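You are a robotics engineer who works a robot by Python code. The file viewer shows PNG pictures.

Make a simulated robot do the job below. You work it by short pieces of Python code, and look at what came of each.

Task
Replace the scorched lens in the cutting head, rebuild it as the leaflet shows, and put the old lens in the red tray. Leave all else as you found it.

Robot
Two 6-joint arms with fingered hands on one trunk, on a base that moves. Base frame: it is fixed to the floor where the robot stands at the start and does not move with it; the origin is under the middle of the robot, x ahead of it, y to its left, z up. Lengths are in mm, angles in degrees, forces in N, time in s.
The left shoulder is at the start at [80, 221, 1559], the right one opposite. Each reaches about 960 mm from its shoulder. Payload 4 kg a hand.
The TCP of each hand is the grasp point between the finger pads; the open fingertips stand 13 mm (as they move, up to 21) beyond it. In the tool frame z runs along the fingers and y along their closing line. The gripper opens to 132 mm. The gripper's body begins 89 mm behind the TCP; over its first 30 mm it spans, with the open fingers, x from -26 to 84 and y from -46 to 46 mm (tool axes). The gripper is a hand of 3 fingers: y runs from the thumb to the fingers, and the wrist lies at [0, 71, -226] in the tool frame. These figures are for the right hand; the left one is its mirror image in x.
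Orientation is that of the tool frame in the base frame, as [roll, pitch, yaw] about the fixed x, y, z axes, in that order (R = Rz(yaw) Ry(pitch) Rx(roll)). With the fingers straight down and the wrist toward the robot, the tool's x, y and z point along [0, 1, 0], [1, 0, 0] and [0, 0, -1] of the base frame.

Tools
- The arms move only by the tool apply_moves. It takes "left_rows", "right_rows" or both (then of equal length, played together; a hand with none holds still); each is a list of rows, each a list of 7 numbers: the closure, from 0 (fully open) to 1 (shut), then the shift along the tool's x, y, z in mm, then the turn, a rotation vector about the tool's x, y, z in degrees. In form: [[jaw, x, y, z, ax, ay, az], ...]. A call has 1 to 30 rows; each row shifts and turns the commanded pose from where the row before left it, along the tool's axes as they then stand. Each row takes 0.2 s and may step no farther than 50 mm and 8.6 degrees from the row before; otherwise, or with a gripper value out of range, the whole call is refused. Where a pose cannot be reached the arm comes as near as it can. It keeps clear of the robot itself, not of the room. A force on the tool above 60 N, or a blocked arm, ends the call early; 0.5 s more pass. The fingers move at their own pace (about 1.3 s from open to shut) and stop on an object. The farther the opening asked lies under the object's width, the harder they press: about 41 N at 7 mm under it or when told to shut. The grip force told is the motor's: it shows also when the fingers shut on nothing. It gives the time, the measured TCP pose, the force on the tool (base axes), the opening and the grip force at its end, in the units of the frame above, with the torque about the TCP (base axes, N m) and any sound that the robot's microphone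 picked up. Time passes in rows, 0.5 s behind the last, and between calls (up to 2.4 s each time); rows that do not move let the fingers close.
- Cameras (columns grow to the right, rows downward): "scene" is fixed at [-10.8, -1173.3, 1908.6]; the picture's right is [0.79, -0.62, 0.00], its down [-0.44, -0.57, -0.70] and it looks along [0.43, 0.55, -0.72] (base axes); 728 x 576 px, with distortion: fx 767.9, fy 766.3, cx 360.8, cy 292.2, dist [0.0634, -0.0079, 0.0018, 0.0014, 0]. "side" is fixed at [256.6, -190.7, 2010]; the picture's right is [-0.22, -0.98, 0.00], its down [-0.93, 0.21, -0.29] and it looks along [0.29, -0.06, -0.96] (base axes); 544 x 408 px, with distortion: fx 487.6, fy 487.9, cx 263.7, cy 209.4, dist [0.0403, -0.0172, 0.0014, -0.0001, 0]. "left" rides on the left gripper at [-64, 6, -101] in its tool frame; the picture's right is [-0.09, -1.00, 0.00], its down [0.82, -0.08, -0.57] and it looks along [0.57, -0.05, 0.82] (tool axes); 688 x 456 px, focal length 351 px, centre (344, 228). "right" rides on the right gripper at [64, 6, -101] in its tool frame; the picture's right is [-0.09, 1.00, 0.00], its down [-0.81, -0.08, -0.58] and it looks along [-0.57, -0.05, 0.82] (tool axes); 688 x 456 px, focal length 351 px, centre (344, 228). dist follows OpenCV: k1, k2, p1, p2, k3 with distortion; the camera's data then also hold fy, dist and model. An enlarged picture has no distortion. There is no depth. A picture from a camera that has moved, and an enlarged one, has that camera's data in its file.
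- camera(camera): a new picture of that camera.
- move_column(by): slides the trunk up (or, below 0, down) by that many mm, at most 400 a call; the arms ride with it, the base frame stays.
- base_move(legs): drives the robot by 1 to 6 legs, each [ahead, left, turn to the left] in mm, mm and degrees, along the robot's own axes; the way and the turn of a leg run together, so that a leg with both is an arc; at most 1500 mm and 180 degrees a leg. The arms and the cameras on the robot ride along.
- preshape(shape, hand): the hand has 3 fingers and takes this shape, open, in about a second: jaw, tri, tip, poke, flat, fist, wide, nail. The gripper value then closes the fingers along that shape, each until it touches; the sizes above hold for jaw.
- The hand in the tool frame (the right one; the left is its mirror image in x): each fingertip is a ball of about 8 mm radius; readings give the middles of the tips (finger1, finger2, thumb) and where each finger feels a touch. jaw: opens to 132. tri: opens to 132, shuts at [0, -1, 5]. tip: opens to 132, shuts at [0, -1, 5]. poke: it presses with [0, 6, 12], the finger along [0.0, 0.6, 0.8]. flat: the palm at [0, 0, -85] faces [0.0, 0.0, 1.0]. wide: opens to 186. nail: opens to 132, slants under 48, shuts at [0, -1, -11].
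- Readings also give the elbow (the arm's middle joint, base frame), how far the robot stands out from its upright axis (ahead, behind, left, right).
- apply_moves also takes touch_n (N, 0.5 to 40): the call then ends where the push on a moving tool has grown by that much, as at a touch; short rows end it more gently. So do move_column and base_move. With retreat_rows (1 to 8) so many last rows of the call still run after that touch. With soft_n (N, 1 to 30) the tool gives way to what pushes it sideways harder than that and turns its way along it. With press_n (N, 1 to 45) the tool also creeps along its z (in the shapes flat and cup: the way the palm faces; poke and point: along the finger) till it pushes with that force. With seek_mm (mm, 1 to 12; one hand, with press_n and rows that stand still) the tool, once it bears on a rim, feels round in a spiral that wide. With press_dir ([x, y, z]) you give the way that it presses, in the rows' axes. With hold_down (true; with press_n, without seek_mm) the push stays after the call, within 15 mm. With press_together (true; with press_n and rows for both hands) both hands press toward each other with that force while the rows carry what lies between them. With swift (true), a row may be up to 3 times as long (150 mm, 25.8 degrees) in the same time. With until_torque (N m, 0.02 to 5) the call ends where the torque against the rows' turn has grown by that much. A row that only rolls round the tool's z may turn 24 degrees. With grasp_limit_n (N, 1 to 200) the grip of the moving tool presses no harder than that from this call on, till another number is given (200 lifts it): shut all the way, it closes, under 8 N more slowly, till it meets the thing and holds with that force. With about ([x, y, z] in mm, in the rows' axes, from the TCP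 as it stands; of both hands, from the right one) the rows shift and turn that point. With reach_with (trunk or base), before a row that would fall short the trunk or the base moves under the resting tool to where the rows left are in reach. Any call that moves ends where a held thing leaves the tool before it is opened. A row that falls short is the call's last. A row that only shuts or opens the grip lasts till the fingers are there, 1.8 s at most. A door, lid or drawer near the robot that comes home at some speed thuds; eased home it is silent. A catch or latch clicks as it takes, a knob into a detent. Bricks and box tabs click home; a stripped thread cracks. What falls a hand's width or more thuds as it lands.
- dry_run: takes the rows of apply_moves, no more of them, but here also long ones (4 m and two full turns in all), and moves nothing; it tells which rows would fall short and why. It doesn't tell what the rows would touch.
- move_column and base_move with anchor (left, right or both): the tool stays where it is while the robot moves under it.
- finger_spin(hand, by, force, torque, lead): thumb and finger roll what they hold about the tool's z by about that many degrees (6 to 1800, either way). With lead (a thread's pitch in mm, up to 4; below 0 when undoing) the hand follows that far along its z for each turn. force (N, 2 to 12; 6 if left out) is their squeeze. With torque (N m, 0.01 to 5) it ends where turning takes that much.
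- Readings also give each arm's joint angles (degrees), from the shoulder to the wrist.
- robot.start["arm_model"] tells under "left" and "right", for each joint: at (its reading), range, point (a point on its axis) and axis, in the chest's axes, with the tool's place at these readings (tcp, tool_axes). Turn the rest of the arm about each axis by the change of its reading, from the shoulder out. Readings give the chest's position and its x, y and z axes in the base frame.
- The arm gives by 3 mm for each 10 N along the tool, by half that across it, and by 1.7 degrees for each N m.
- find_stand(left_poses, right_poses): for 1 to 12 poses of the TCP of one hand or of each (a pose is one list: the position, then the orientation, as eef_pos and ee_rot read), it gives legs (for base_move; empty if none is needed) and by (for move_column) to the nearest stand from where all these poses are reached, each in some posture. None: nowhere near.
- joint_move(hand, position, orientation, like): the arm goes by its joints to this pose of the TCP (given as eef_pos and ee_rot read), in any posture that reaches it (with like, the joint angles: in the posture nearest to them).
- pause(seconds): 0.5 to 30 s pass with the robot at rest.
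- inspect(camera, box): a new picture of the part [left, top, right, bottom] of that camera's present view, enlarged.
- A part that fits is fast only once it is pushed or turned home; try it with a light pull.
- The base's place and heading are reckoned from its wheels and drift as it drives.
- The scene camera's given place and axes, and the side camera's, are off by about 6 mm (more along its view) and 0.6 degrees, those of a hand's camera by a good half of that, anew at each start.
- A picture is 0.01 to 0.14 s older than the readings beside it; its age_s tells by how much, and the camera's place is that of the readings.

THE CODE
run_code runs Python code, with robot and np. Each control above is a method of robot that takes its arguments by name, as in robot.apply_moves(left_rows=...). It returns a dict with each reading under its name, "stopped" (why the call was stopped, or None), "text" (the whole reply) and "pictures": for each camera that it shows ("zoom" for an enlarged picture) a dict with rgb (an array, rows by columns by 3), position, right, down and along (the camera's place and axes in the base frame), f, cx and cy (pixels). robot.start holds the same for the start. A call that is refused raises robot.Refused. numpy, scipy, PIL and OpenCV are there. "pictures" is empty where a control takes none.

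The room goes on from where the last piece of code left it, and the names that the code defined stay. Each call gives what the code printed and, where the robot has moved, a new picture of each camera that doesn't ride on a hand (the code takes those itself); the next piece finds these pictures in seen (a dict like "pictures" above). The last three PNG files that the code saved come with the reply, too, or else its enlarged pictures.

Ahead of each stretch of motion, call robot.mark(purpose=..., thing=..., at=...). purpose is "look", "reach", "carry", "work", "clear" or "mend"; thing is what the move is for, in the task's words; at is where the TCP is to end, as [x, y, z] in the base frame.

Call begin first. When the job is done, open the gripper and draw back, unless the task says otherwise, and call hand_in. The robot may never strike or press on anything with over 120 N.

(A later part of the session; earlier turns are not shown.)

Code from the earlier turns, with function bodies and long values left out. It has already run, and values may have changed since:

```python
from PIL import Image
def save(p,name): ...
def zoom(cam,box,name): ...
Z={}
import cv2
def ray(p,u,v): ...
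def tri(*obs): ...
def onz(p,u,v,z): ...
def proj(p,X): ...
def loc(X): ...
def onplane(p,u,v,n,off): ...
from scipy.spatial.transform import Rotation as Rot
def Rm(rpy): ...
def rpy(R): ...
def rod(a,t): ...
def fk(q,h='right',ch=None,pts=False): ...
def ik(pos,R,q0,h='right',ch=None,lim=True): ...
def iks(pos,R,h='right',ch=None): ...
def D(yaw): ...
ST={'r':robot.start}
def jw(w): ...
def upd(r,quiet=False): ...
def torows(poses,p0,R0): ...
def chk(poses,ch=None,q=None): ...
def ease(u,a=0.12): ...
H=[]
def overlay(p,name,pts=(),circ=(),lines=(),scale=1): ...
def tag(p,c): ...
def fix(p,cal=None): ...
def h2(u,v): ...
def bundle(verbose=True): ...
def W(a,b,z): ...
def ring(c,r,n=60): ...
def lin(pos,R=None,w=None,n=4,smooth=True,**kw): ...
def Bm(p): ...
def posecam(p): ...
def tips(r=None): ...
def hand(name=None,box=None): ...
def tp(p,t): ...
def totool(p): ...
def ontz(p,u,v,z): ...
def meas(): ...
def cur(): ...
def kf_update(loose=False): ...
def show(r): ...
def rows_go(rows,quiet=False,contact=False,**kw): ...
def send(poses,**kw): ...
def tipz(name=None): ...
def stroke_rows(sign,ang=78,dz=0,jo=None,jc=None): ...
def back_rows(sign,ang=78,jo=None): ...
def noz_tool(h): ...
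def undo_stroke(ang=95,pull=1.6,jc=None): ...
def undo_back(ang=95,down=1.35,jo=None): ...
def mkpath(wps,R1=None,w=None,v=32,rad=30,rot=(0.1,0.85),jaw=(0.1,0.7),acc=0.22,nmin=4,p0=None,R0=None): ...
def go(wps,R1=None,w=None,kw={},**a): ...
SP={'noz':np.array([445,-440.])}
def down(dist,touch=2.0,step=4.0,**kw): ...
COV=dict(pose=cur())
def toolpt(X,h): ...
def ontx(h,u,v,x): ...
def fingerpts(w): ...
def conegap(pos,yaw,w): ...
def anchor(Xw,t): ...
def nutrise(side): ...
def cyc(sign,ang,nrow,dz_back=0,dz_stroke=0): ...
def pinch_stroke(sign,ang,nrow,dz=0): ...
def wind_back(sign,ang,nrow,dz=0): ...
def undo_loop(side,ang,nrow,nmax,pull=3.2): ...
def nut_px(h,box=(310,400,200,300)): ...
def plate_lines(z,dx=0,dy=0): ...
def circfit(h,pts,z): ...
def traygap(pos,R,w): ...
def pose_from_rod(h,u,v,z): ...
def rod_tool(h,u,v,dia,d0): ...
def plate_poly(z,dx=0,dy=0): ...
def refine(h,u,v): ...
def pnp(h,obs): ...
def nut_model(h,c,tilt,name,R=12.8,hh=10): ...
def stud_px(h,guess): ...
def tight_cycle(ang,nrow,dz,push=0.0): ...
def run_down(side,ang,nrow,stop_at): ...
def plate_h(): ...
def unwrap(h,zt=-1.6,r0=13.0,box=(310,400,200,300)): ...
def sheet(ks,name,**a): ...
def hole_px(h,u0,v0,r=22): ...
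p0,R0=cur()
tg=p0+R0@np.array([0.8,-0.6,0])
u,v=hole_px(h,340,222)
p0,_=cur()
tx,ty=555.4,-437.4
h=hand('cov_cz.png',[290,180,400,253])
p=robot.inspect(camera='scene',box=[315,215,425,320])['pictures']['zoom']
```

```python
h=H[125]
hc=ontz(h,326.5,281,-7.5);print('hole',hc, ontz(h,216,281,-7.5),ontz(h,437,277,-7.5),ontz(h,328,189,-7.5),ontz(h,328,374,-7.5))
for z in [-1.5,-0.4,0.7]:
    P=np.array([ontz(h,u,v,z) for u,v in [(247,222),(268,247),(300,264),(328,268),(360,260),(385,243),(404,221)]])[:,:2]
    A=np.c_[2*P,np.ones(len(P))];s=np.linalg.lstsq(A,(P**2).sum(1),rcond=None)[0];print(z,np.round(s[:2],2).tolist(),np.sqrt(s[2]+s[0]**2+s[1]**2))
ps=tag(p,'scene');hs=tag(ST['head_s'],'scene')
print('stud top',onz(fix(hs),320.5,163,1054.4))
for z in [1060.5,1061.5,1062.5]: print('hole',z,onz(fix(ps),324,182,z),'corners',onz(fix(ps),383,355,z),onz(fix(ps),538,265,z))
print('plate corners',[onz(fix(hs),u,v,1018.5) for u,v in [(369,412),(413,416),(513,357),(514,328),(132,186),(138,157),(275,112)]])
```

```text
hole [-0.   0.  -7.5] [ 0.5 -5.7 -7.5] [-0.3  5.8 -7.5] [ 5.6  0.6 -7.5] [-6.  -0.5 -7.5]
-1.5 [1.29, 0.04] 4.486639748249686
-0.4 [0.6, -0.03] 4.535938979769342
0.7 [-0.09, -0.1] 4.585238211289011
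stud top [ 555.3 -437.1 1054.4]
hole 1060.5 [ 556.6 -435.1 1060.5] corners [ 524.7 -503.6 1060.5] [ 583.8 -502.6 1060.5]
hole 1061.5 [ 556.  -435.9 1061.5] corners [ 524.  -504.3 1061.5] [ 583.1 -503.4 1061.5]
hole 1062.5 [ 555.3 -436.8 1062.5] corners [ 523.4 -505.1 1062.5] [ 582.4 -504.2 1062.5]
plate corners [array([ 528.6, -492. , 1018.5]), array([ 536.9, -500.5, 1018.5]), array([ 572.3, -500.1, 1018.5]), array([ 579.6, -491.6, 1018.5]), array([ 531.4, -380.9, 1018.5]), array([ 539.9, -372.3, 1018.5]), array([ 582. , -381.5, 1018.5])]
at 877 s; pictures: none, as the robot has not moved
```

```python
r=rows_go([[ST['jaw'],0.2,0,3,0,0,0]]+[[ST['jaw'],0,0,3,0,0,0]]*2+[[ST['jaw'],0,0,1.5,0,0,0]]*5,touch_n=3.0)
h=hand('cov_d.png')
p=robot.inspect(camera='scene',box=[315,215,425,320])['pictures']['zoom'];save(p,'cov_ds.png')
```

```text
t 878.6 pos [555.2, -437.1, 1039.4] rot [-180.0, 0.1, -91.5] F [-0.9, -0.3, 0.4]  T [-0.02, 0.03, -0.02] w 52.4 g 15.0
   tips [[11.8, 35.3, 4.9], [-12.2, 35.3, 4.9], [0.3, -33.1, 2.7]] touch [[11.8, 28.5, 5.0], [-12.5, 29.6, 4.9], [0.1, -28.6, 4.3]] q [28.0, 11.7, 0.0, 91.8, 18.1, -67.5, 152.1] chest z 1583.1
   est [ 555.2 -437.3 1038.2] [180.0, 0.05, -91.48] innov [0.1 0.3 2.1] [0.07, -0.03, -0.01]
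H 126 cov_d.png
at 879 s; pictures: scene, side, cov_d.png, cov_ds.png
```

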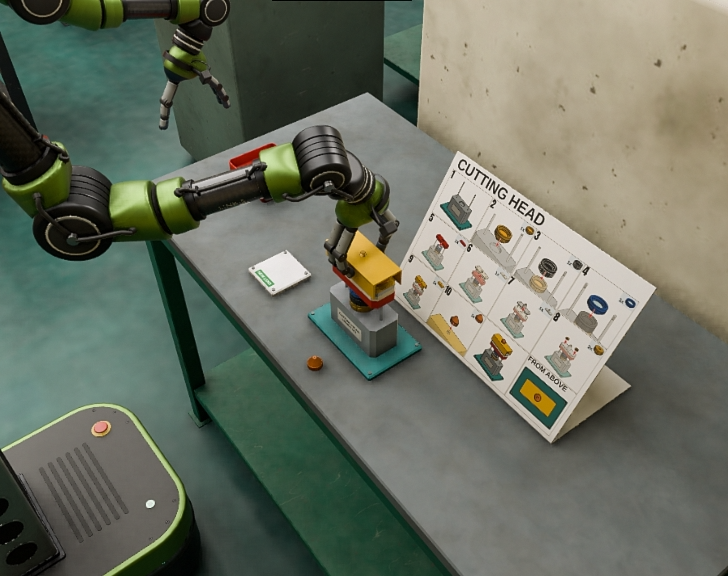

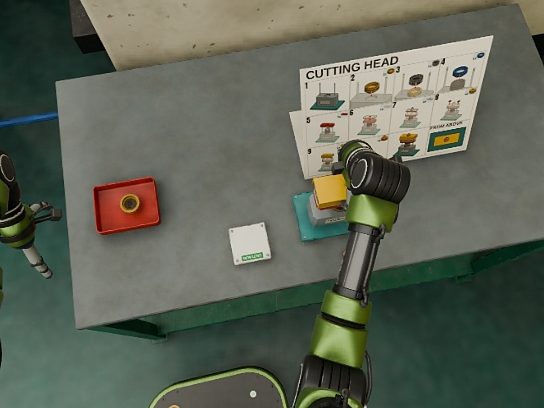

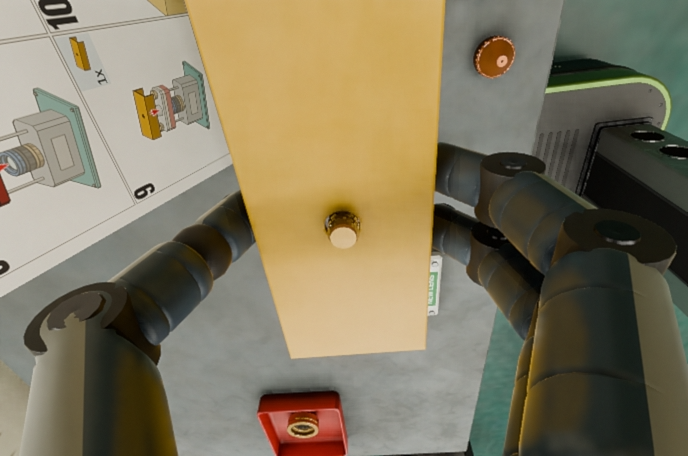

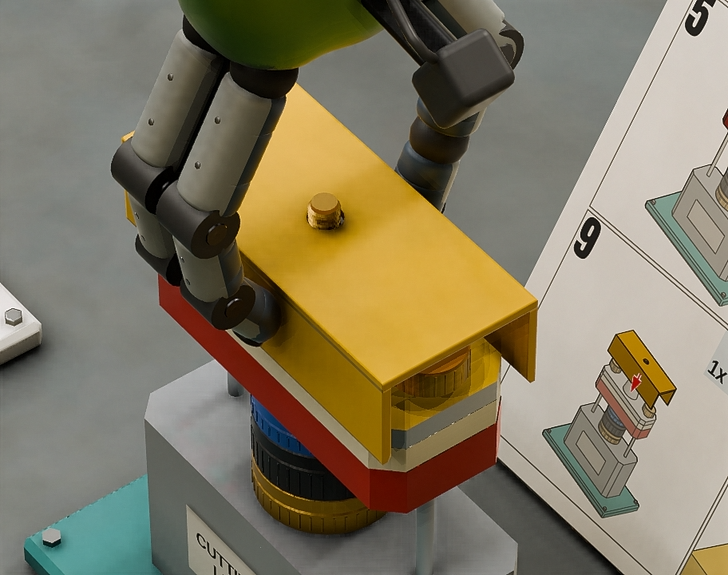

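```python
for k,q in Z.items(): print(k,q.get('cam'),round(q['f']),round(q['cx']),round(q['cy']),np.asarray(q['rgb']).shape)
print(p['f'],p['cx'],p['cy'])
```

```text
s_head side 2352 -71 238 (410, 544, 3)
c_head scene 4004 342 377 (575, 728, 3)
c_base scene 4201 341 67 (575, 728, 3)
s_lens side 3078 358 -4 (410, 544, 3)
c_lens scene 5181 908 454 (575, 728, 3)
s_tray side 2354 914 238 (410, 544, 3)
hand scene 2868 758 -327 (575, 728, 3)
lhand scene 3414 1075 1205 (575, 728, 3)
c1 scene 5066 336 708 (575, 728, 3)
s1 side 2858 -233 435 (410, 544, 3)
c2 scene 7337 348 691 (575, 728, 3)
c3 None 7337 348 691 (575, 728, 3)
s2 side 2858 -233 435 (410, 544, 3)
c4 scene 6290 309 592 (575, 728, 3)
s4 side 2855 -232 318 (410, 544, 3)
c5 scene 4636 308 406 (575, 728, 3)
s5 side 2855 -203 260 (410, 544, 3)
c6 scene 4636 308 406 (575, 728, 3)
c7 scene 4636 429 527 (575, 728, 3)
c8 scene 4636 429 527 (575, 728, 3)
c9 scene 4636 308 406 (575, 728, 3)
c10 scene 4894 305 365 (575, 728, 3)
s10 side 3125 -232 265 (410, 544, 3)
c11 scene 5504 334 267 (575, 728, 3)
s11 side 3125 -232 265 (410, 544, 3)
s12 side 2780 1045 236 (410, 544, 3)
c12 scene 5602 1025 1198 (575, 728, 3)
c13 scene 5504 334 267 (575, 728, 3)
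s13 side 3125 -232 265 (410, 544, 3)
c14 scene 5181 908 454 (575, 728, 3)
c15 scene 4894 305 365 (575, 728, 3)
c16 scene 5504 334 267 (575, 728, 3)
s16 side 3125 -232 265 (410, 544, 3)
c17 scene 4894 305 365 (575, 728, 3)
c18 scene 4894 305 365 (575, 728, 3)
c19 scene 4894 305 365 (575, 728, 3)
s19 side 3125 -232 265 (410, 544, 3)
s20 side 3636 -240 368 (410, 544, 3)
s21 side 6651 -659 401 (410, 544, 3)
s22 side 6651 -659 401 (410, 544, 3)
c23 scene 4636 308 406 (575, 728, 3)
s23 side 2855 -203 260 (410, 544, 3)
s24 side 5710 -445 461 (410, 544, 3)
c25 scene 4636 308 406 (575, 728, 3)
c26 scene 4636 308 406 (575, 728, 3)
c27 scene 4636 308 406 (575, 728, 3)
4194.9 313.8 422.5
at 879 s; pictures: none, as the robot has not moved
```

```python
def warp_to(a,b):
    "picture a (same fixed camera) redrawn in the pixel grid of b"
    s=b['f']/a['f'];M=np.array([[s,0,b['cx']-s*a['cx']],[0,s,b['cy']-s*a['cy']]])
    return cv2.warpAffine(np.asarray(a['rgb']).astype(np.uint8),M,np.asarray(b['rgb']).shape[1::-1],flags=cv2.INTER_CUBIC)
def compare(a,b,name,crop=None,k=2):
    A=warp_to(a,b);B=np.asarray(b['rgb']).astype(np.uint8)
    if crop: x0,y0,x1,y1=crop;A=A[y0:y1,x0:x1];B=B[y0:y1,x0:x1]
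    C=np.stack([A.mean(2),B.mean(2),B.mean(2)],2).astype(np.uint8)
    im=np.hstack([A,B,C]);Image.fromarray(cv2.resize(im,None,fx=k,fy=k,interpolation=cv2.INTER_CUBIC)).save(name)
compare(Z['c1'],p,'cmp1.png',(280,170,560,520))
compare(Z['c3'],p,'cmp2.png',(280,170,560,520))
```

```text
at 879 s; pictures: cmp1.png, cmp2.png
```

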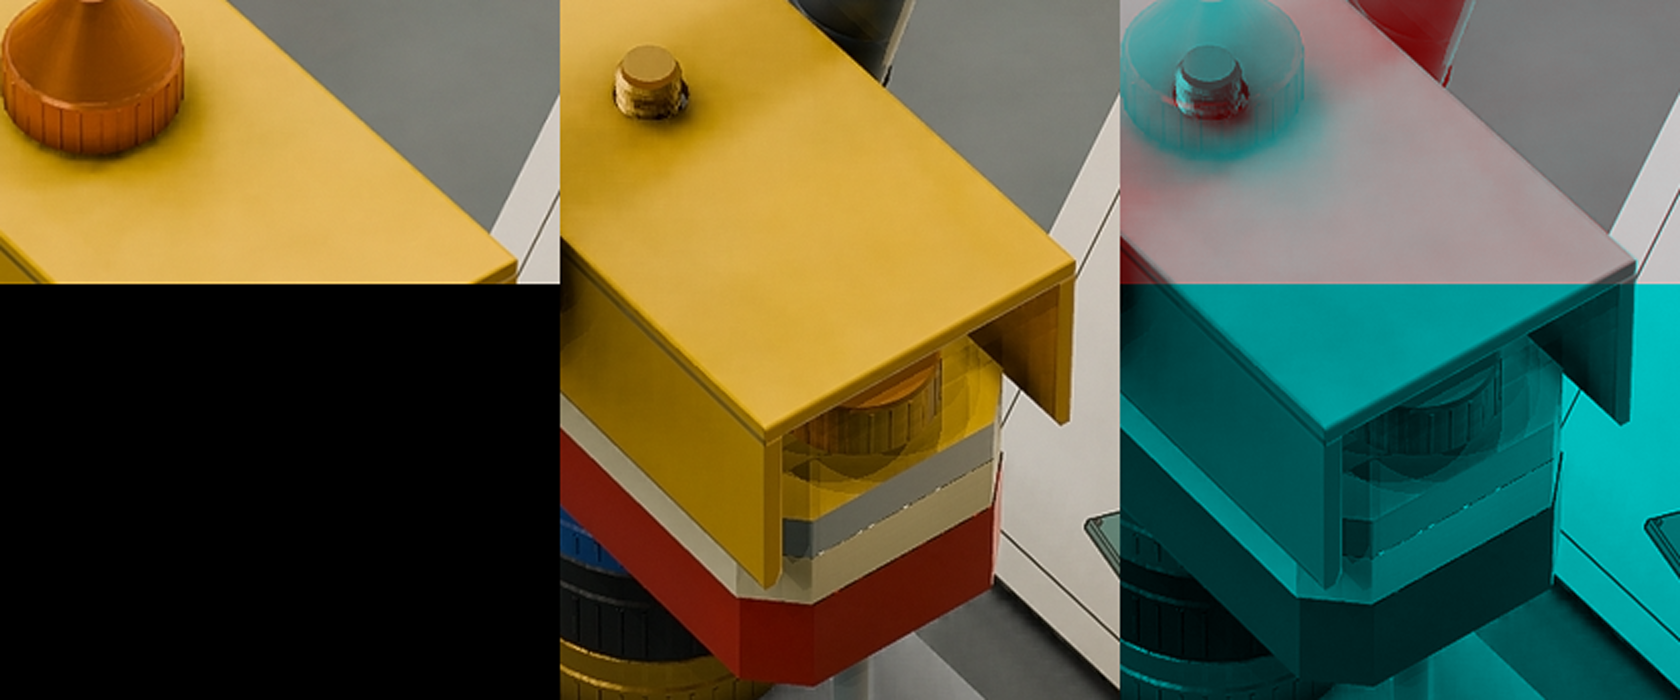

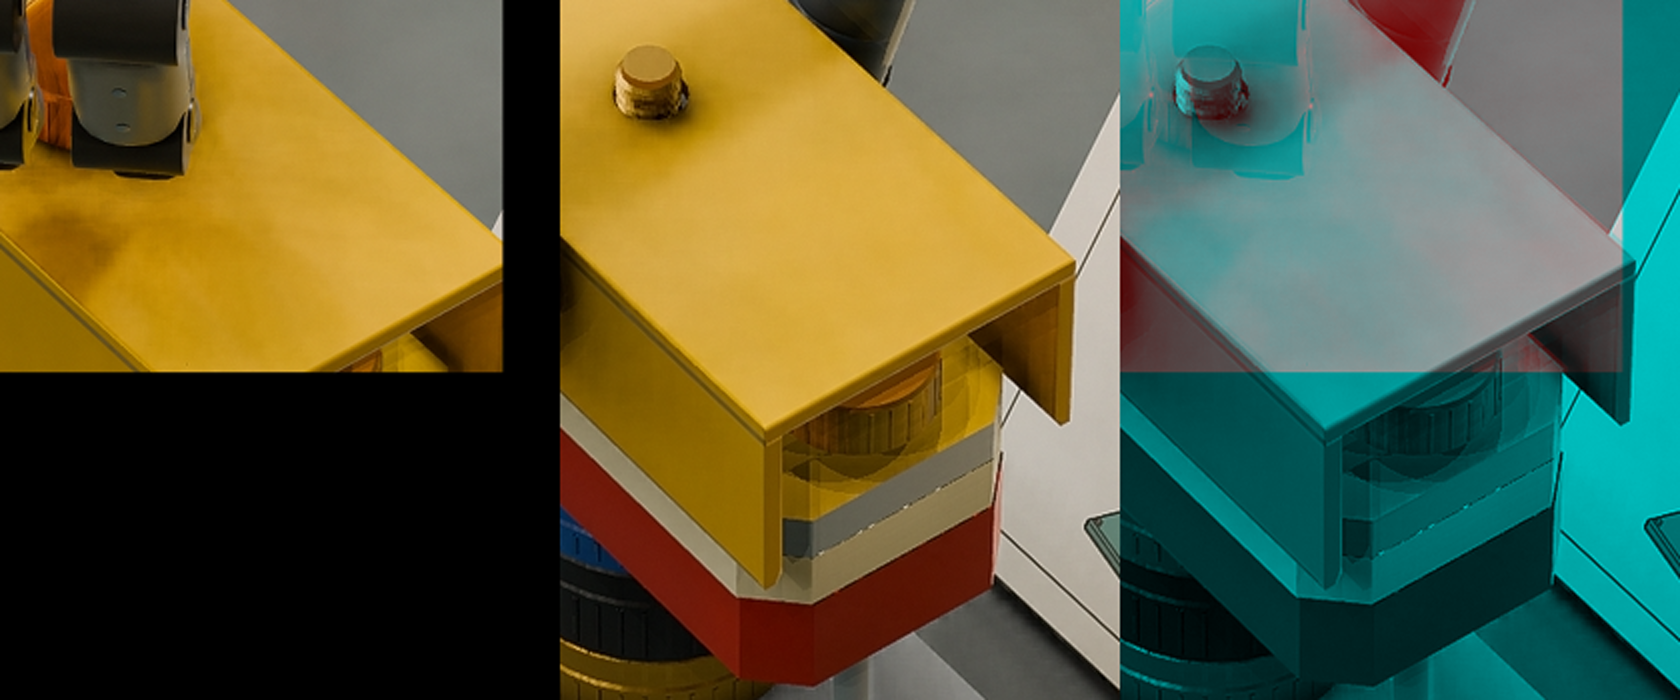

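```python
robot.mark(purpose='clear',thing='yellow cover',at=[555.3,-437.3,1080])
r=rows_go([[jw(68),0,0,0,0,0,0]],quiet=True)
pn,Rn=SP['noz_pose']
robot.mark(purpose='reach',thing='copper nozzle',at=[float(x) for x in pn])
p0,_=cur()
r=go([[p0[0],p0[1],1085],[pn[0]-2,pn[1],1085],[pn[0],pn[1],890]],Rn,w=39,rad=[22,40],v=28,rot=(0.2,0.7),jaw=(0.15,0.55))
h=hand('noz_a.png',[200,110,480,295])
p=robot.inspect(camera='scene',box=[315,215,425,320])['pictures']['zoom'];save(p,'cov_es.png');ST['cov_es']=p
```

```text
t 883.4 pos [446.1, -439.9, 890.5] rot [180.0, -0.1, -70.1] F [0.2, -0.1, -0.6]  T [0.01, 0.0, 0.0] w 39.6 g 0.1
   tips [[12.1, 26.7, 4.6], [-12.3, 27.1, 5.3], [0.1, -28.8, 4.0]] touch None q [39.3, 1.9, 0.0, 78.8, 38.2, -63.1, 108.5] chest z 1582.2
   est [ 445.  -440.3  890. ] [179.95, -0.05, -70.06] innov [ 0.2 -0.  -0. ] [-0.01, -0.03, -0.15]
H 127 noz_a.png
at 883 s; pictures: scene, side, noz_a.png, cov_es.png
```

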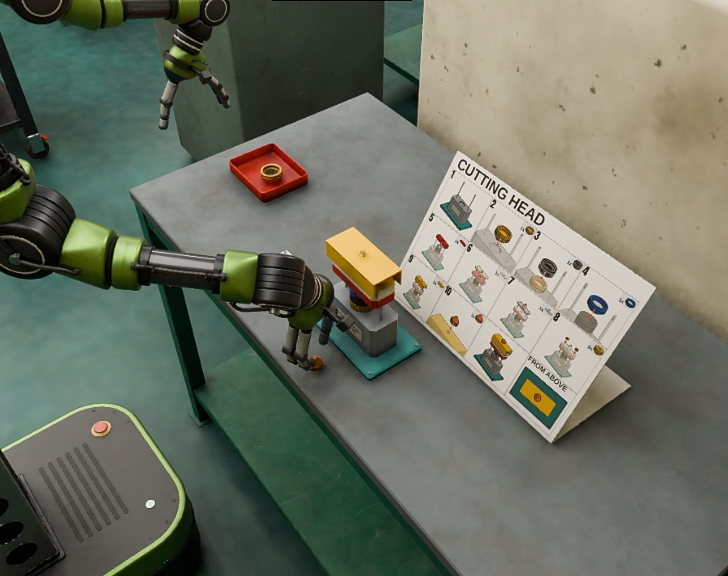

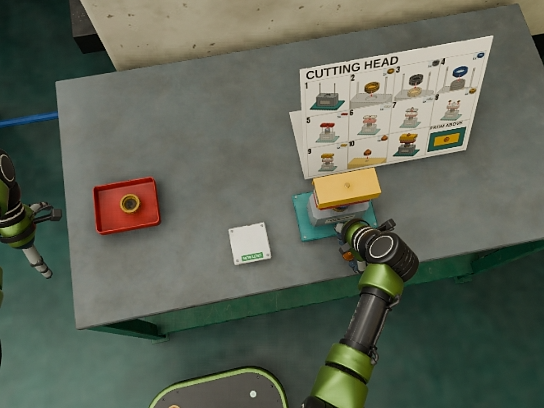

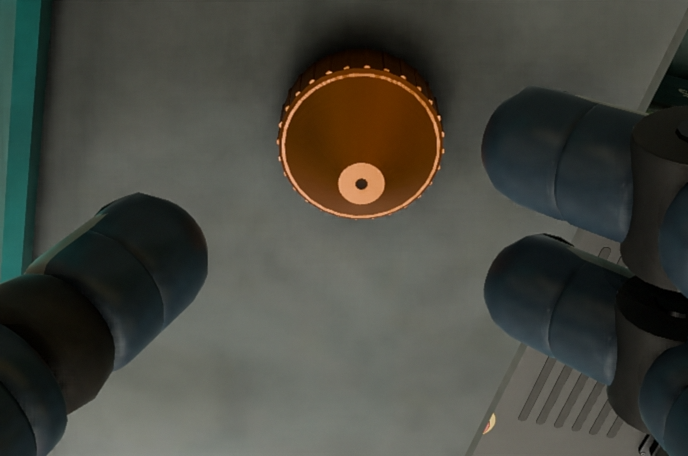

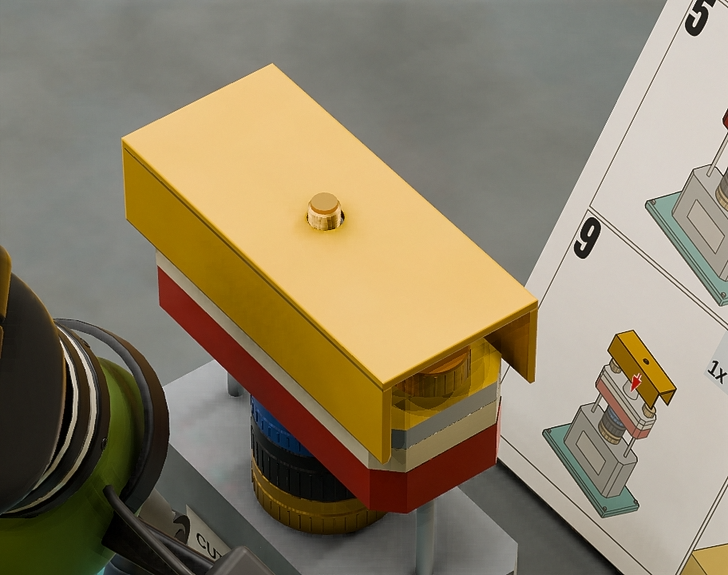

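```python
h=H[127]
for z in [16.5,17.5,18.5]:
    P=np.array([ontz(h,u,v,z+12) for u,v in [(281,145),(361,69),(442,143),(361,218),(303,92),(420,92),(303,197),(420,197)]])[:,:2]
    A=np.c_[2*P,np.ones(len(P))];s=np.linalg.lstsq(A,(P**2).sum(1),rcond=None)[0]
    print(z,'tip',ontz(h,361.5,183.5,z),'rim',np.round(s[:2],2).tolist(),np.sqrt(s[2]+s[0]**2+s[1]**2))
compare(Z['c_head'],ST['cov_es'],'cmp1.png',(100,40,560,520),k=1.3)
```

```text
16.5 tip [ 1.9  2.  16.5] rim [2.15, 2.19] 13.414704778987765
17.5 tip [ 1.4  2.  17.5] rim [1.67, 2.16] 13.517808255562796
18.5 tip [ 0.9  2.  18.5] rim [1.19, 2.13] 13.620911732137815
at 883 s; pictures: cmp1.png
```

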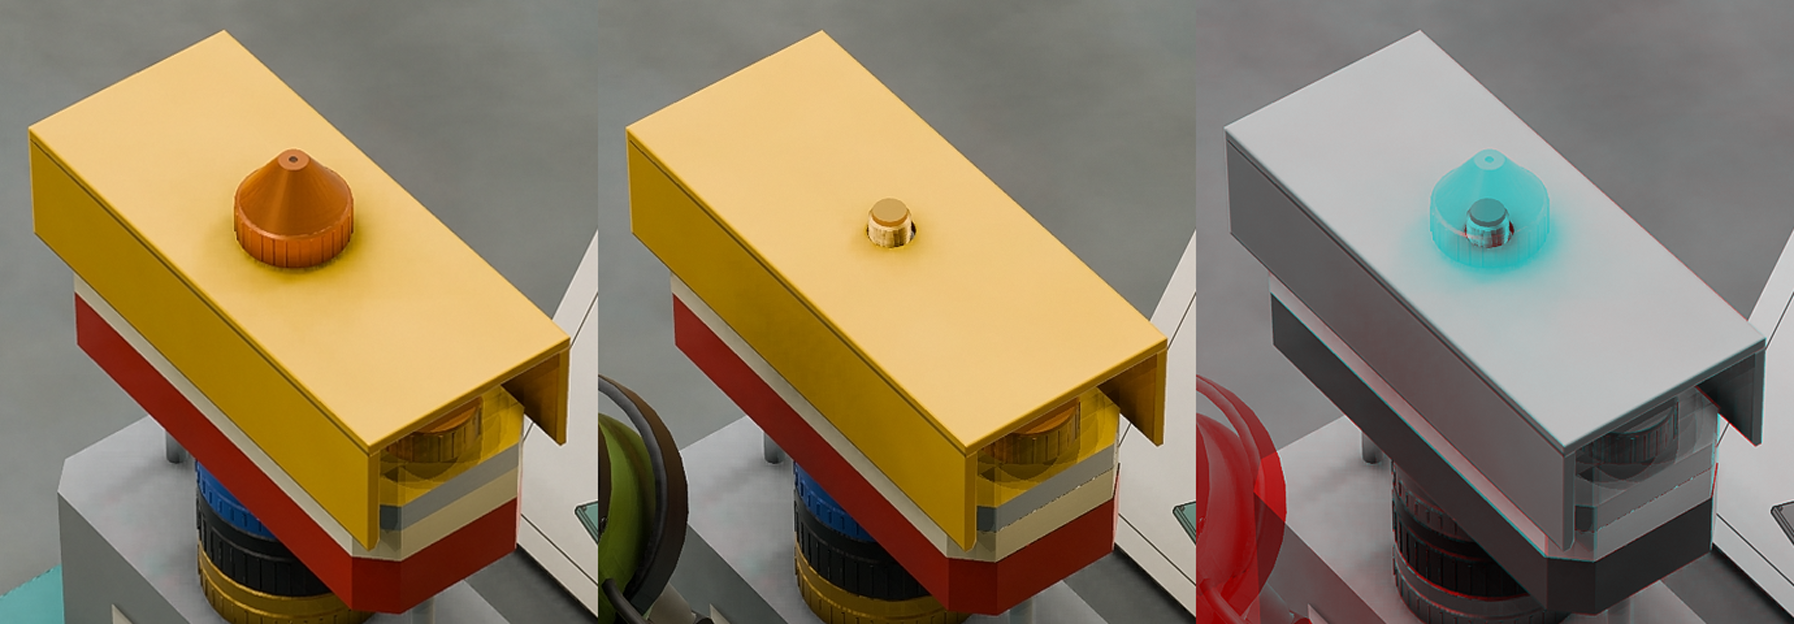

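```python
j=ST['jaw']
r=rows_go([[j,0.3,0.3,5,0,0,0],[j,0.4,0.4,5,0,0,0],[j,0,0,5,0,0,0],[j,0,0,5,0,0,0],[j,0,0,3,0,0,0],[j,0,0,1.5,0,0,0],[j,0,0,1.2,0,0,0],[j,0,0,1.0,0,0,0]],touch_n=2.0)
h=hand('noz_b.png',[200,110,480,295])
u,v=noz_tool(h);print(u,v,ontz(h,u,v,-8.5))
```

```text
t 885.8 pos [444.8, -440.4, 863.6] rot [180.0, -0.2, -70.1] F [-1.1, 0.0, 0.2]  T [-0.01, 0.01, -0.05] w 40.1 g 0.0
   tips [[12.1, 26.7, 4.6], [-12.3, 27.1, 5.3], [0.1, -28.8, 4.0]] touch None q [39.4, 3.3, 0.0, 72.7, 39.8, -59.5, 105.0] chest z 1582.2
   STOP stopped in row 8 (right hand): the force on the tool changed by as much as was asked; the commanded pose now lies on the row's line, as far along as the tool got
   est [ 444.7 -440.6  863.7] [179.96, -0.06, -70.08] innov [0.2 1.2 0.8] [-0.03, -0.04, -0.06]
H 128 noz_b.png
362 283 [ 0.6  1.7 -8.5]
at 886 s; pictures: scene, side, noz_b.png
```

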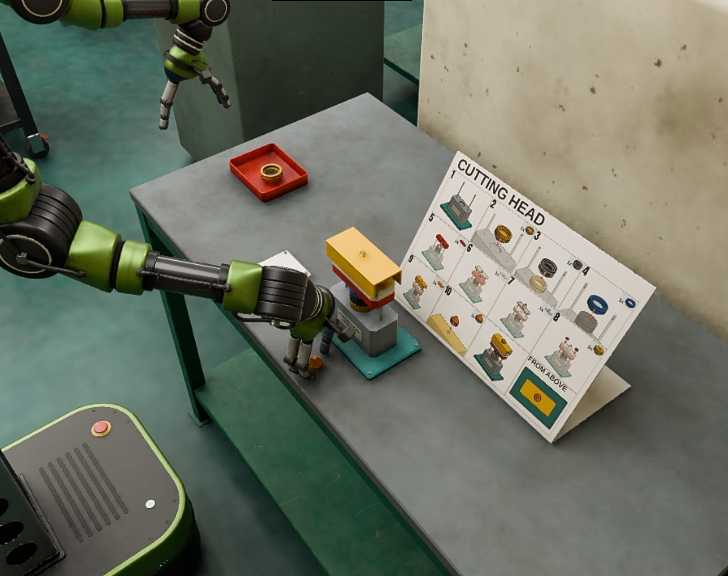

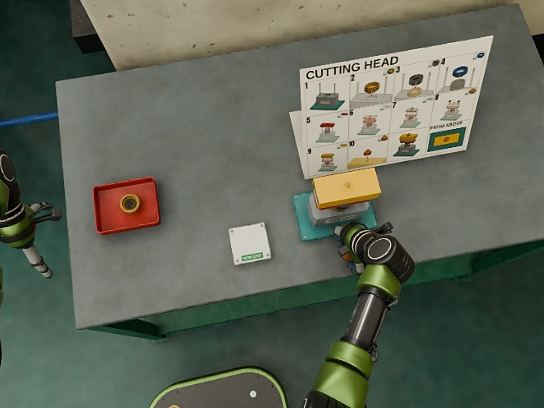

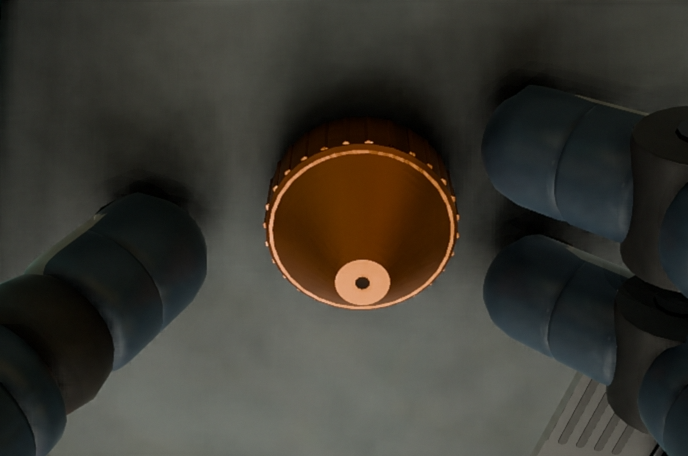

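```python
JC=jw(8);JO=jw(37)
r=rows_go([[JC,0,0,0,0,0,0]],grasp_limit_n=14,contact=True)
h=hand('noz_c.png',[200,110,480,295])
u,v=noz_tool(h);print(u,v,ontz(h,u,v,-8.5))
```

```text
t 887.1 pos [444.8, -440.3, 863.5] rot [180.0, -0.2, -70.1] F [-0.8, -0.4, -0.2] [-0.01, -0.06, 0.17] T [0.01, 0.0, -0.01] w 21.2 g 14.1
   tips [[11.7, 17.4, 5.0], [-12.2, 15.8, 4.5], [0.3, -15.9, 2.6]] touch [[8.2, 13.3, 3.3], [-7.2, 13.1, 4.8], [0.4, -10.5, 2.9]] q [39.4, 3.3, 0.0, 72.7, 39.9, -59.5, 105.0] chest z 1582.2
   est [ 444.7 -440.6  863.7] [179.96, -0.06, -70.08] innov [0.1 0.7 0.3] [-0.02, -0.04, -0.04]
H 129 noz_c.png
369 287 [-0.2  2.6 -8.5]
at 887 s; pictures: scene, side, noz_c.png
```

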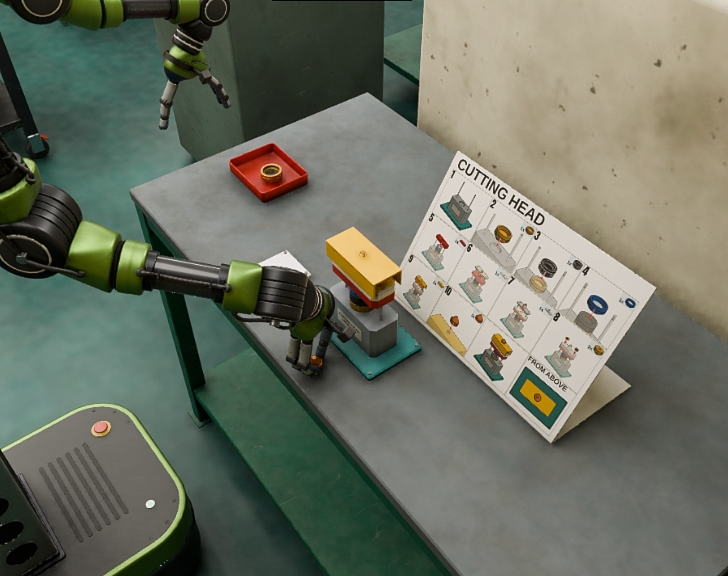

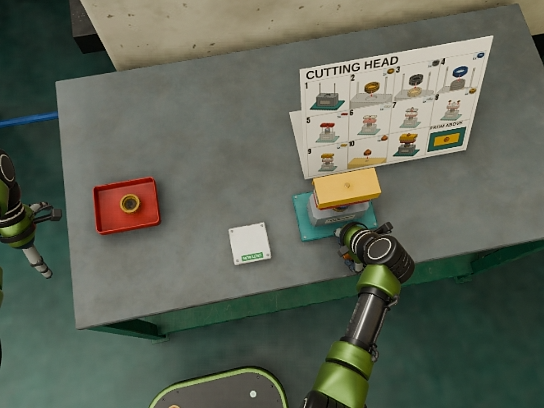

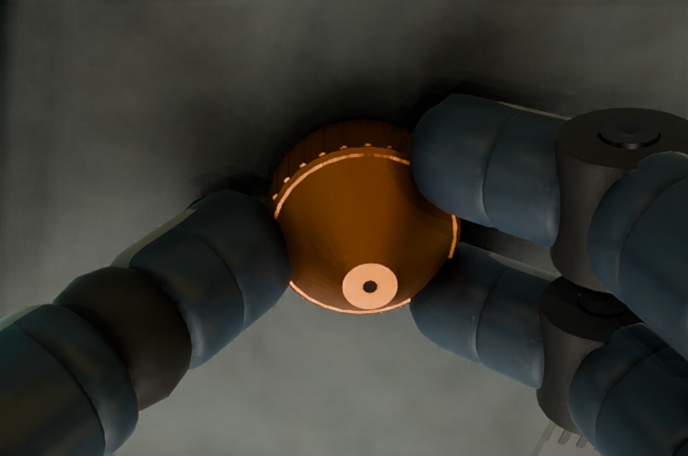

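```python
robot.mark(purpose='carry',thing='copper nozzle: onto the stud',at=[555.3,-437.2,1066])
p0,_=cur();R1=D(-16)
tg=np.array([555.3,-437.2,0])-R1@np.array([0,1.8,0]);tg[2]=1097
r=go([[p0[0],p0[1],1108],[tg[0],tg[1],1112],tg],R1,rad=[55,14],v=26,rot=(0.3,0.92))
h=hand('noz_d.png',[200,70,480,255]);h=hand('noz_d2.png',[200,110,480,295])
p=robot.inspect(camera='scene',box=[315,205,425,310])['pictures']['zoom'];save(p,'noz_ds.png')
```

```text
Traceback (most recent call last):
  File "code138", line 4, in <module>
    r=go([[p0[0],p0[1],1108],[tg[0],tg[1],1112],tg],R1,rad=[55,14],v=26,rot=(0.3,0.92))
  File "code37", line 23, in go
    assert em<0.5 and np.abs(qs[:,5]).max()<113 and np.abs(qs[:,6]).max()<171 and qs[:,3].min()>12,(em,qs)
           ^^^^^^^^^^^^^^^^^^^^^^^^^^^^^^^^^^^^^^^^^^^^^^^^^^^^^^^^^^^^^^^^^^^^^^^^^^^^^^^^^^^^^^^
AssertionError: (np.float64(9.90983765631424), array([[  39.4,    3.6,    0. ,   72.7,   39.6,  -59.9,  105.2],
       [  39.4,    3. ,    0. ,   75. ,   39. ,  -61.3,  106.5],
       [  39.4,    2.3,    0. ,   78.6,   38.1,  -63.5,  108.5],
       [  39.4,    1.5,    0. ,   83.2,   37. ,  -66.5,  111.1],
       [  39.4,    0.8,    0. ,   88.1,   36. ,  -69.9,  113.8],
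       [  39.4,    0.5,    0. ,   92.6,   35.2,  -73.3,  116.3],
       [  39.5,    0.6,    0. ,   96.5,   35. ,  -77.6,  117.4],
       [  40. ,    1.8,    0. ,   99.3,   36.5,  -84.4,  114.6],
       [  40.4,    3.6,    0. ,  101.3,   38.5,  -92.3,  110.6],
       [  40.6,    5.7,    0. ,  103. ,   40.4, -100.1,  107.1],
       [  40.1,    8.7,    0. ,  103.3,   42.2, -107. ,  104.1],
       [  38.6,   12.6,    0. ,  101.1,   43.6, -112.2,  100.9],
       [  36.4,   16.8,    0. ,   96.3,   43.9, -115. ,   96.4],
       [  34.2,   20.4,    0. ,   90.5,   43.3, -115. ,   91.9],
       [  32.8,   23.7,    0. ,   86. ,   43. , -115. ,   90.6],
       [  32.1,   25.7,    0. ,   82.9,   42.7, -114.4,   90.3],
       [  31.9,   25.9,    0. ,   81.2,   42.3, -113.1,   89.3],
       [  31.9,   25.8,    0. ,   80.8,   42.1, -112.8,   88.9]]))
at 887 s; pictures: none, as the robot has not moved
```

```python
R1=D(-24)
tg=np.array([555.3,-437.2,0])-R1@np.array([0,1.8,0]);tg[2]=1096
poses=mkpath([[p0[0],p0[1],1100],tg],R1,rad=[55],v=26,rot=(0.35,1.0));em,qs=chk(poses);print(em,np.abs(qs).max(0),[np.round(q[0]).tolist() for q in poses[-9:]])
r=go([[p0[0],p0[1],1100],tg],R1,rad=[55],v=26,rot=(0.35,1.0))
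h=hand('noz_d.png',[200,70,480,255]);h=hand('noz_d2.png',[200,110,480,295])
p=robot.inspect(camera='scene',box=[315,205,425,310])['pictures']['zoom'];save(p,'noz_ds.png')
```

```text
1.9087194426820095e-11 [ 40.3  24.3   0.  104.2  42.6 109.5 118.6] [[445.0, -441.0, 1039.0], [447.0, -441.0, 1064.0], [458.0, -440.0, 1085.0], [479.0, -439.0, 1096.0], [504.0, -438.0, 1098.0], [526.0, -437.0, 1097.0], [543.0, -436.0, 1096.0], [553.0, -436.0, 1096.0], [556.0, -436.0, 1096.0]]
t 891.1 pos [557.3, -435.5, 1097.7] rot [-179.9, 0.2, -24.1] F [0.1, -0.2, -0.6]  T [-0.01, 0.02, -0.01] w 18.9 g 14.0
   tips [[12.6, 16.5, 4.1], [-11.3, 16.6, 4.2], [-0.6, -16.8, 3.8]] touch [[8.2, 12.5, 3.1], [-7.3, 12.0, 4.1], [-0.4, -10.3, 3.8]] q [32.1, 24.0, 0.0, 83.8, 42.4, -108.6, 95.9] chest z 1583.1
   est [ 556.  -435.4 1096.4] [-179.98, 0.08, -24.05] innov [-0.   0.2  0.9] [0.14, 0.2, -0.15]
H 130 noz_d.png
H 131 noz_d2.png
at 891 s; pictures: scene, side, noz_d.png, noz_d2.png, noz_ds.png
```

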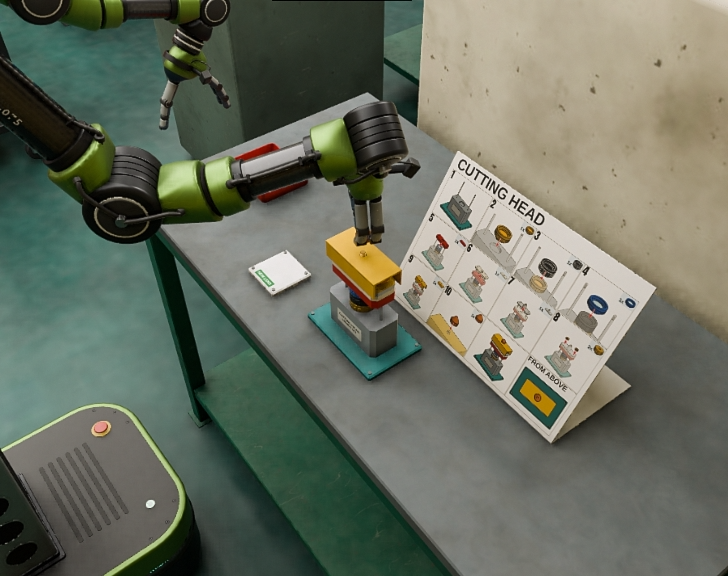

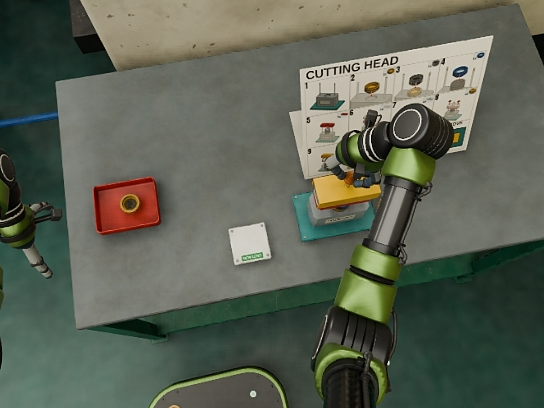

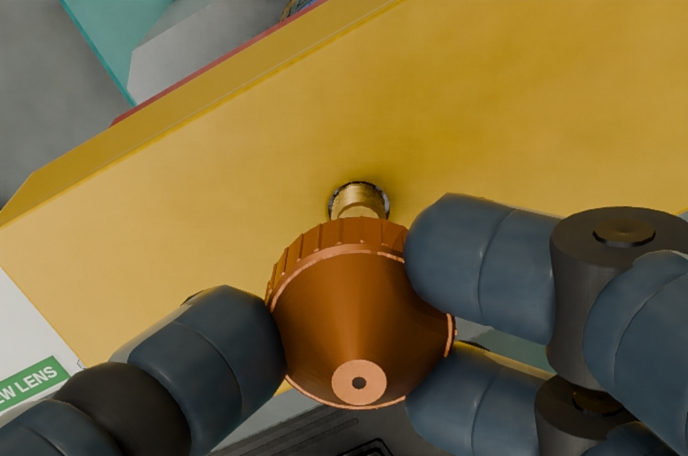

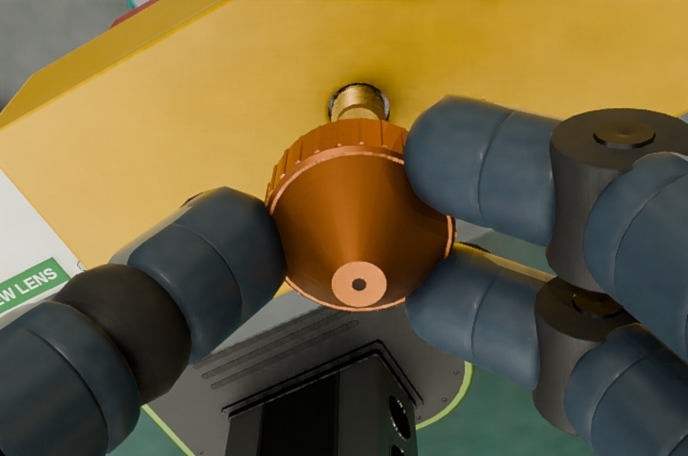

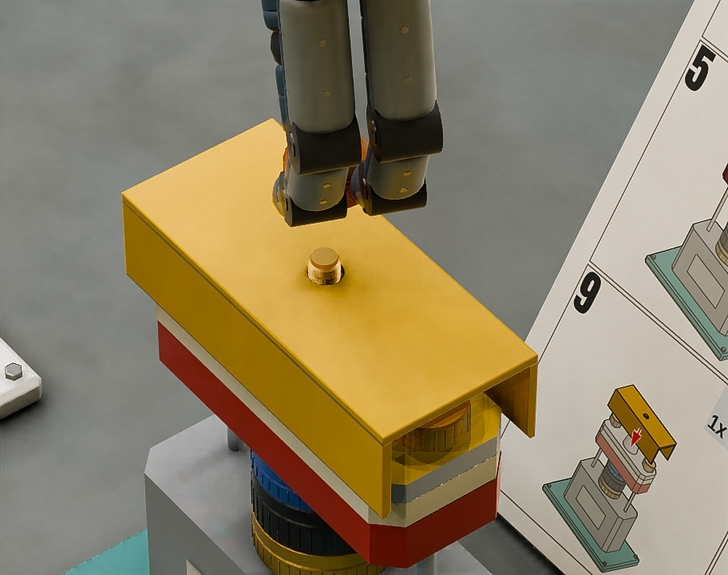

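```python
h=H[131]
def cfit(h,pts,z):
    P=np.array([ontz(h,u,v,z) for u,v in pts])[:,:2]
    A=np.c_[2*P,np.ones(len(P))];s=np.linalg.lstsq(A,(P**2).sum(1),rcond=None)[0];return np.round(s[:2],2).tolist(),round(float(np.sqrt(s[2]+s[0]**2+s[1]**2)),2)
u,v=noz_tool(h);print('tip',u,v,ontz(h,u,v,-8.5))
print('rim',cfit(h,[(272,208),(300,169),(330,153),(360,148),(400,156),(450,219),(452,240),(400,302),(360,309),(320,304),(290,284)],3.5))
for zt in [1095.5,1096.5,1097.5]:
    print(zt,'hole',cfit(h,[(328,108),(335,93),(358,83),(382,92),(390,108)],zt-1048.5),'stud top edge',ontz(h,358,107,zt-1054.4))
h2=hand('noz_dz.png',[315,130,380,173])
p=robot.inspect(camera='side',box=[315,155,385,207])['pictures']['zoom'];save(p,'noz_dt.png');ST['nzs']=p
```

```text
tip 358 284 [ 0.5  1.2 -8.5]
rim ([0.71, 1.51], 13.26)
1095.5 hole ([0.4, 1.76], 5.77) stud top edge [ 4.   1.9 41.1]
1096.5 hole ([-0.03, 1.73], 5.8) stud top edge [ 3.6  1.8 42.1]
1097.5 hole ([-0.46, 1.7], 5.84) stud top edge [ 3.2  1.8 43.1]
H 132 noz_dz.png
at 891 s; pictures: noz_dz.png, noz_dt.png
```

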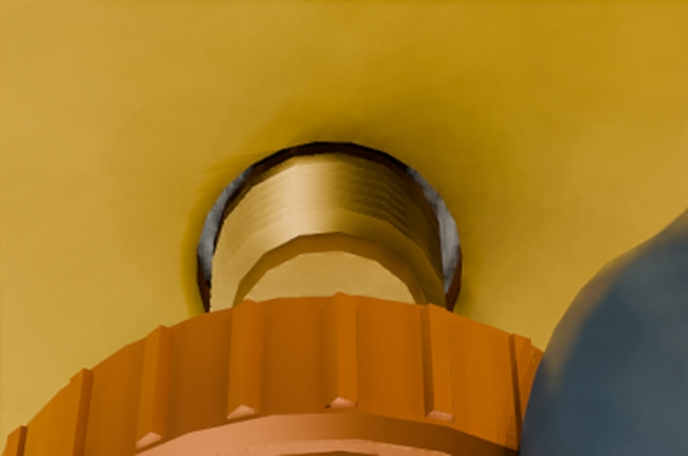

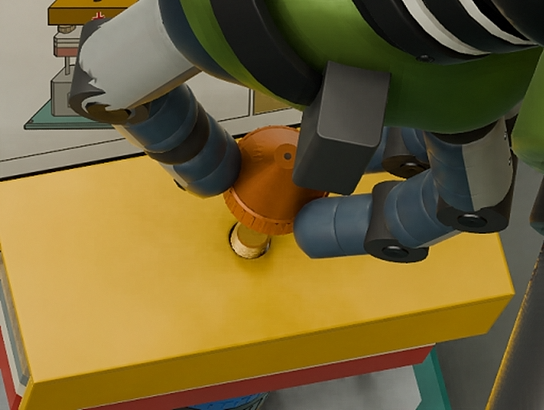

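```python
print('stud top',cfit(H[132],[(245,297),(275,266),(330,250),(390,270),(415,300)],42.4))
j=ST['jaw']
r=rows_go([[j,-0.3,0,5,0,0,0],[j,-0.4,0,5,0,0,0],[j,0,0,5,0,0,0],[j,0,0,5,0,0,0],[j,0,0,4,0,0,0],[j,0,0,2.5,0,0,0]]+[[j,0,0,1.2,0,0,0]]*6,touch_n=2.0)
h=hand('noz_e.png',[200,110,480,295]);u,v=noz_tool(h);print('tip',u,v,ontz(h,u,v,-8.5))
p=robot.inspect(camera='side',box=[315,155,385,207])['pictures']['zoom'];save(p,'noz_et.png')
```

```text
stud top ([-0.64, 1.63], 3.98)
t 894.2 pos [555.9, -433.9, 1064.4] rot [180.0, -0.1, -24.3] F [-1.4, 0.9, -1.8]  T [0.03, 0.01, -0.03] w 18.6 g 14.4
   tips [[11.9, 16.3, 4.5], [-12.5, 16.5, 5.6], [-0.6, -16.8, 3.8]] touch [[8.8, 12.4, 4.1], [-7.5, 12.8, 4.4], [0.5, -9.6, 4.0]] q [32.1, 22.8, 0.0, 80.2, 41.3, -104.8, 92.3] chest z 1583.1
   STOP stopped in row 12 (right hand): the force on the tool changed by as much as was asked; the commanded pose now lies on the row's line, as far along as the tool got
   est [ 555.6 -434.6 1063.4] [-179.98, 0.03, -24.1] innov [0.6 1.  1.3] [-0.06, -0.18, -0.18]
H 133 noz_e.png
tip 359 288 [-0.2  1.3 -8.5]
at 894 s; pictures: scene, side, noz_e.png, noz_et.png
```

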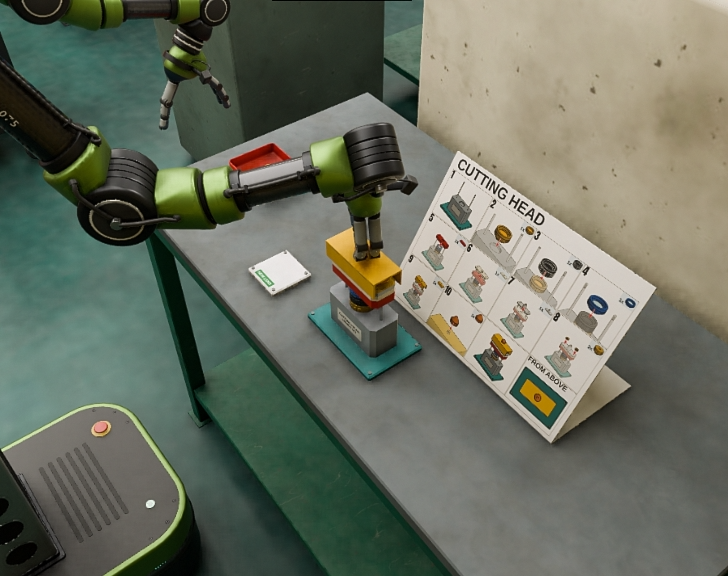

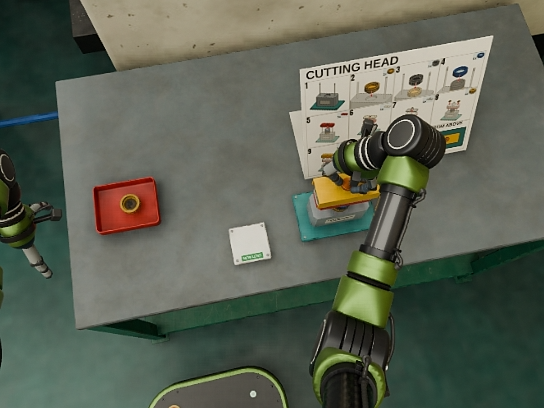

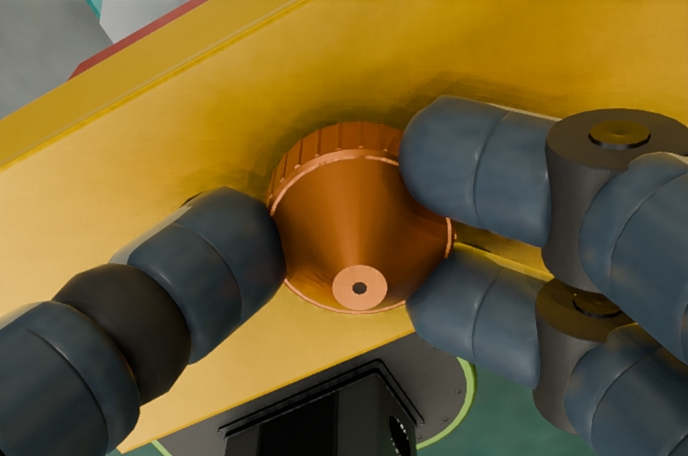

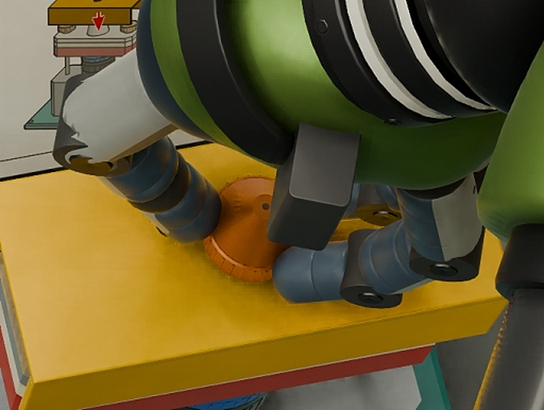

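```python
robot.mark(purpose='work',thing='copper nozzle: screw it on',at=[555.3,-437.2,1062.5])
CN=np.array([0.0,1.2,0])
def turn_rows(j,ang,n,dz,c=CN):
    a=ang/n;s=c-Rot.from_rotvec([0,0,np.radians(a)]).apply(c)
    return [[j,s[0],s[1],dz/n,0,0,a]]*n
r=rows_go(turn_rows(JC,80,8,0.7),until_torque=0.15,contact=True)
h=hand('noz_f.png',[200,110,480,295]);u,v=noz_tool(h);print('tip',u,v,ontz(h,u,v,-8.5))
tipz('noz_fs.png')
```

```text
t 896.4 pos [556.2, -437.7, 1064.0] rot [-179.7, 0.1, -104.2] F [-0.6, -0.3, -0.3]  T [0.03, -0.01, 0.01] w 18.6 g 13.7
   tips [[11.9, 16.3, 4.5], [-12.5, 16.5, 5.6], [-0.6, -16.8, 3.8]] touch [[7.6, 11.1, 4.5], [-7.5, 11.6, 4.3], [-0.6, -9.8, 4.5]] q [26.1, 11.6, 0.0, 96.1, 8.4, -68.2, 167.8] chest z 1582.6
   est [ 556.3 -435.9 1062.7] [179.98, 0.02, -104.1] innov [-0.1 -1.2  1.3] [0.04, -0.23, -0.05]
H 134 noz_f.png
tip 360 289 [-0.4  1.4 -8.5]
nozzle tip px 351.4 119.9 rise 4.05
at 896 s; pictures: scene, side, noz_f.png, noz_fs.png
```

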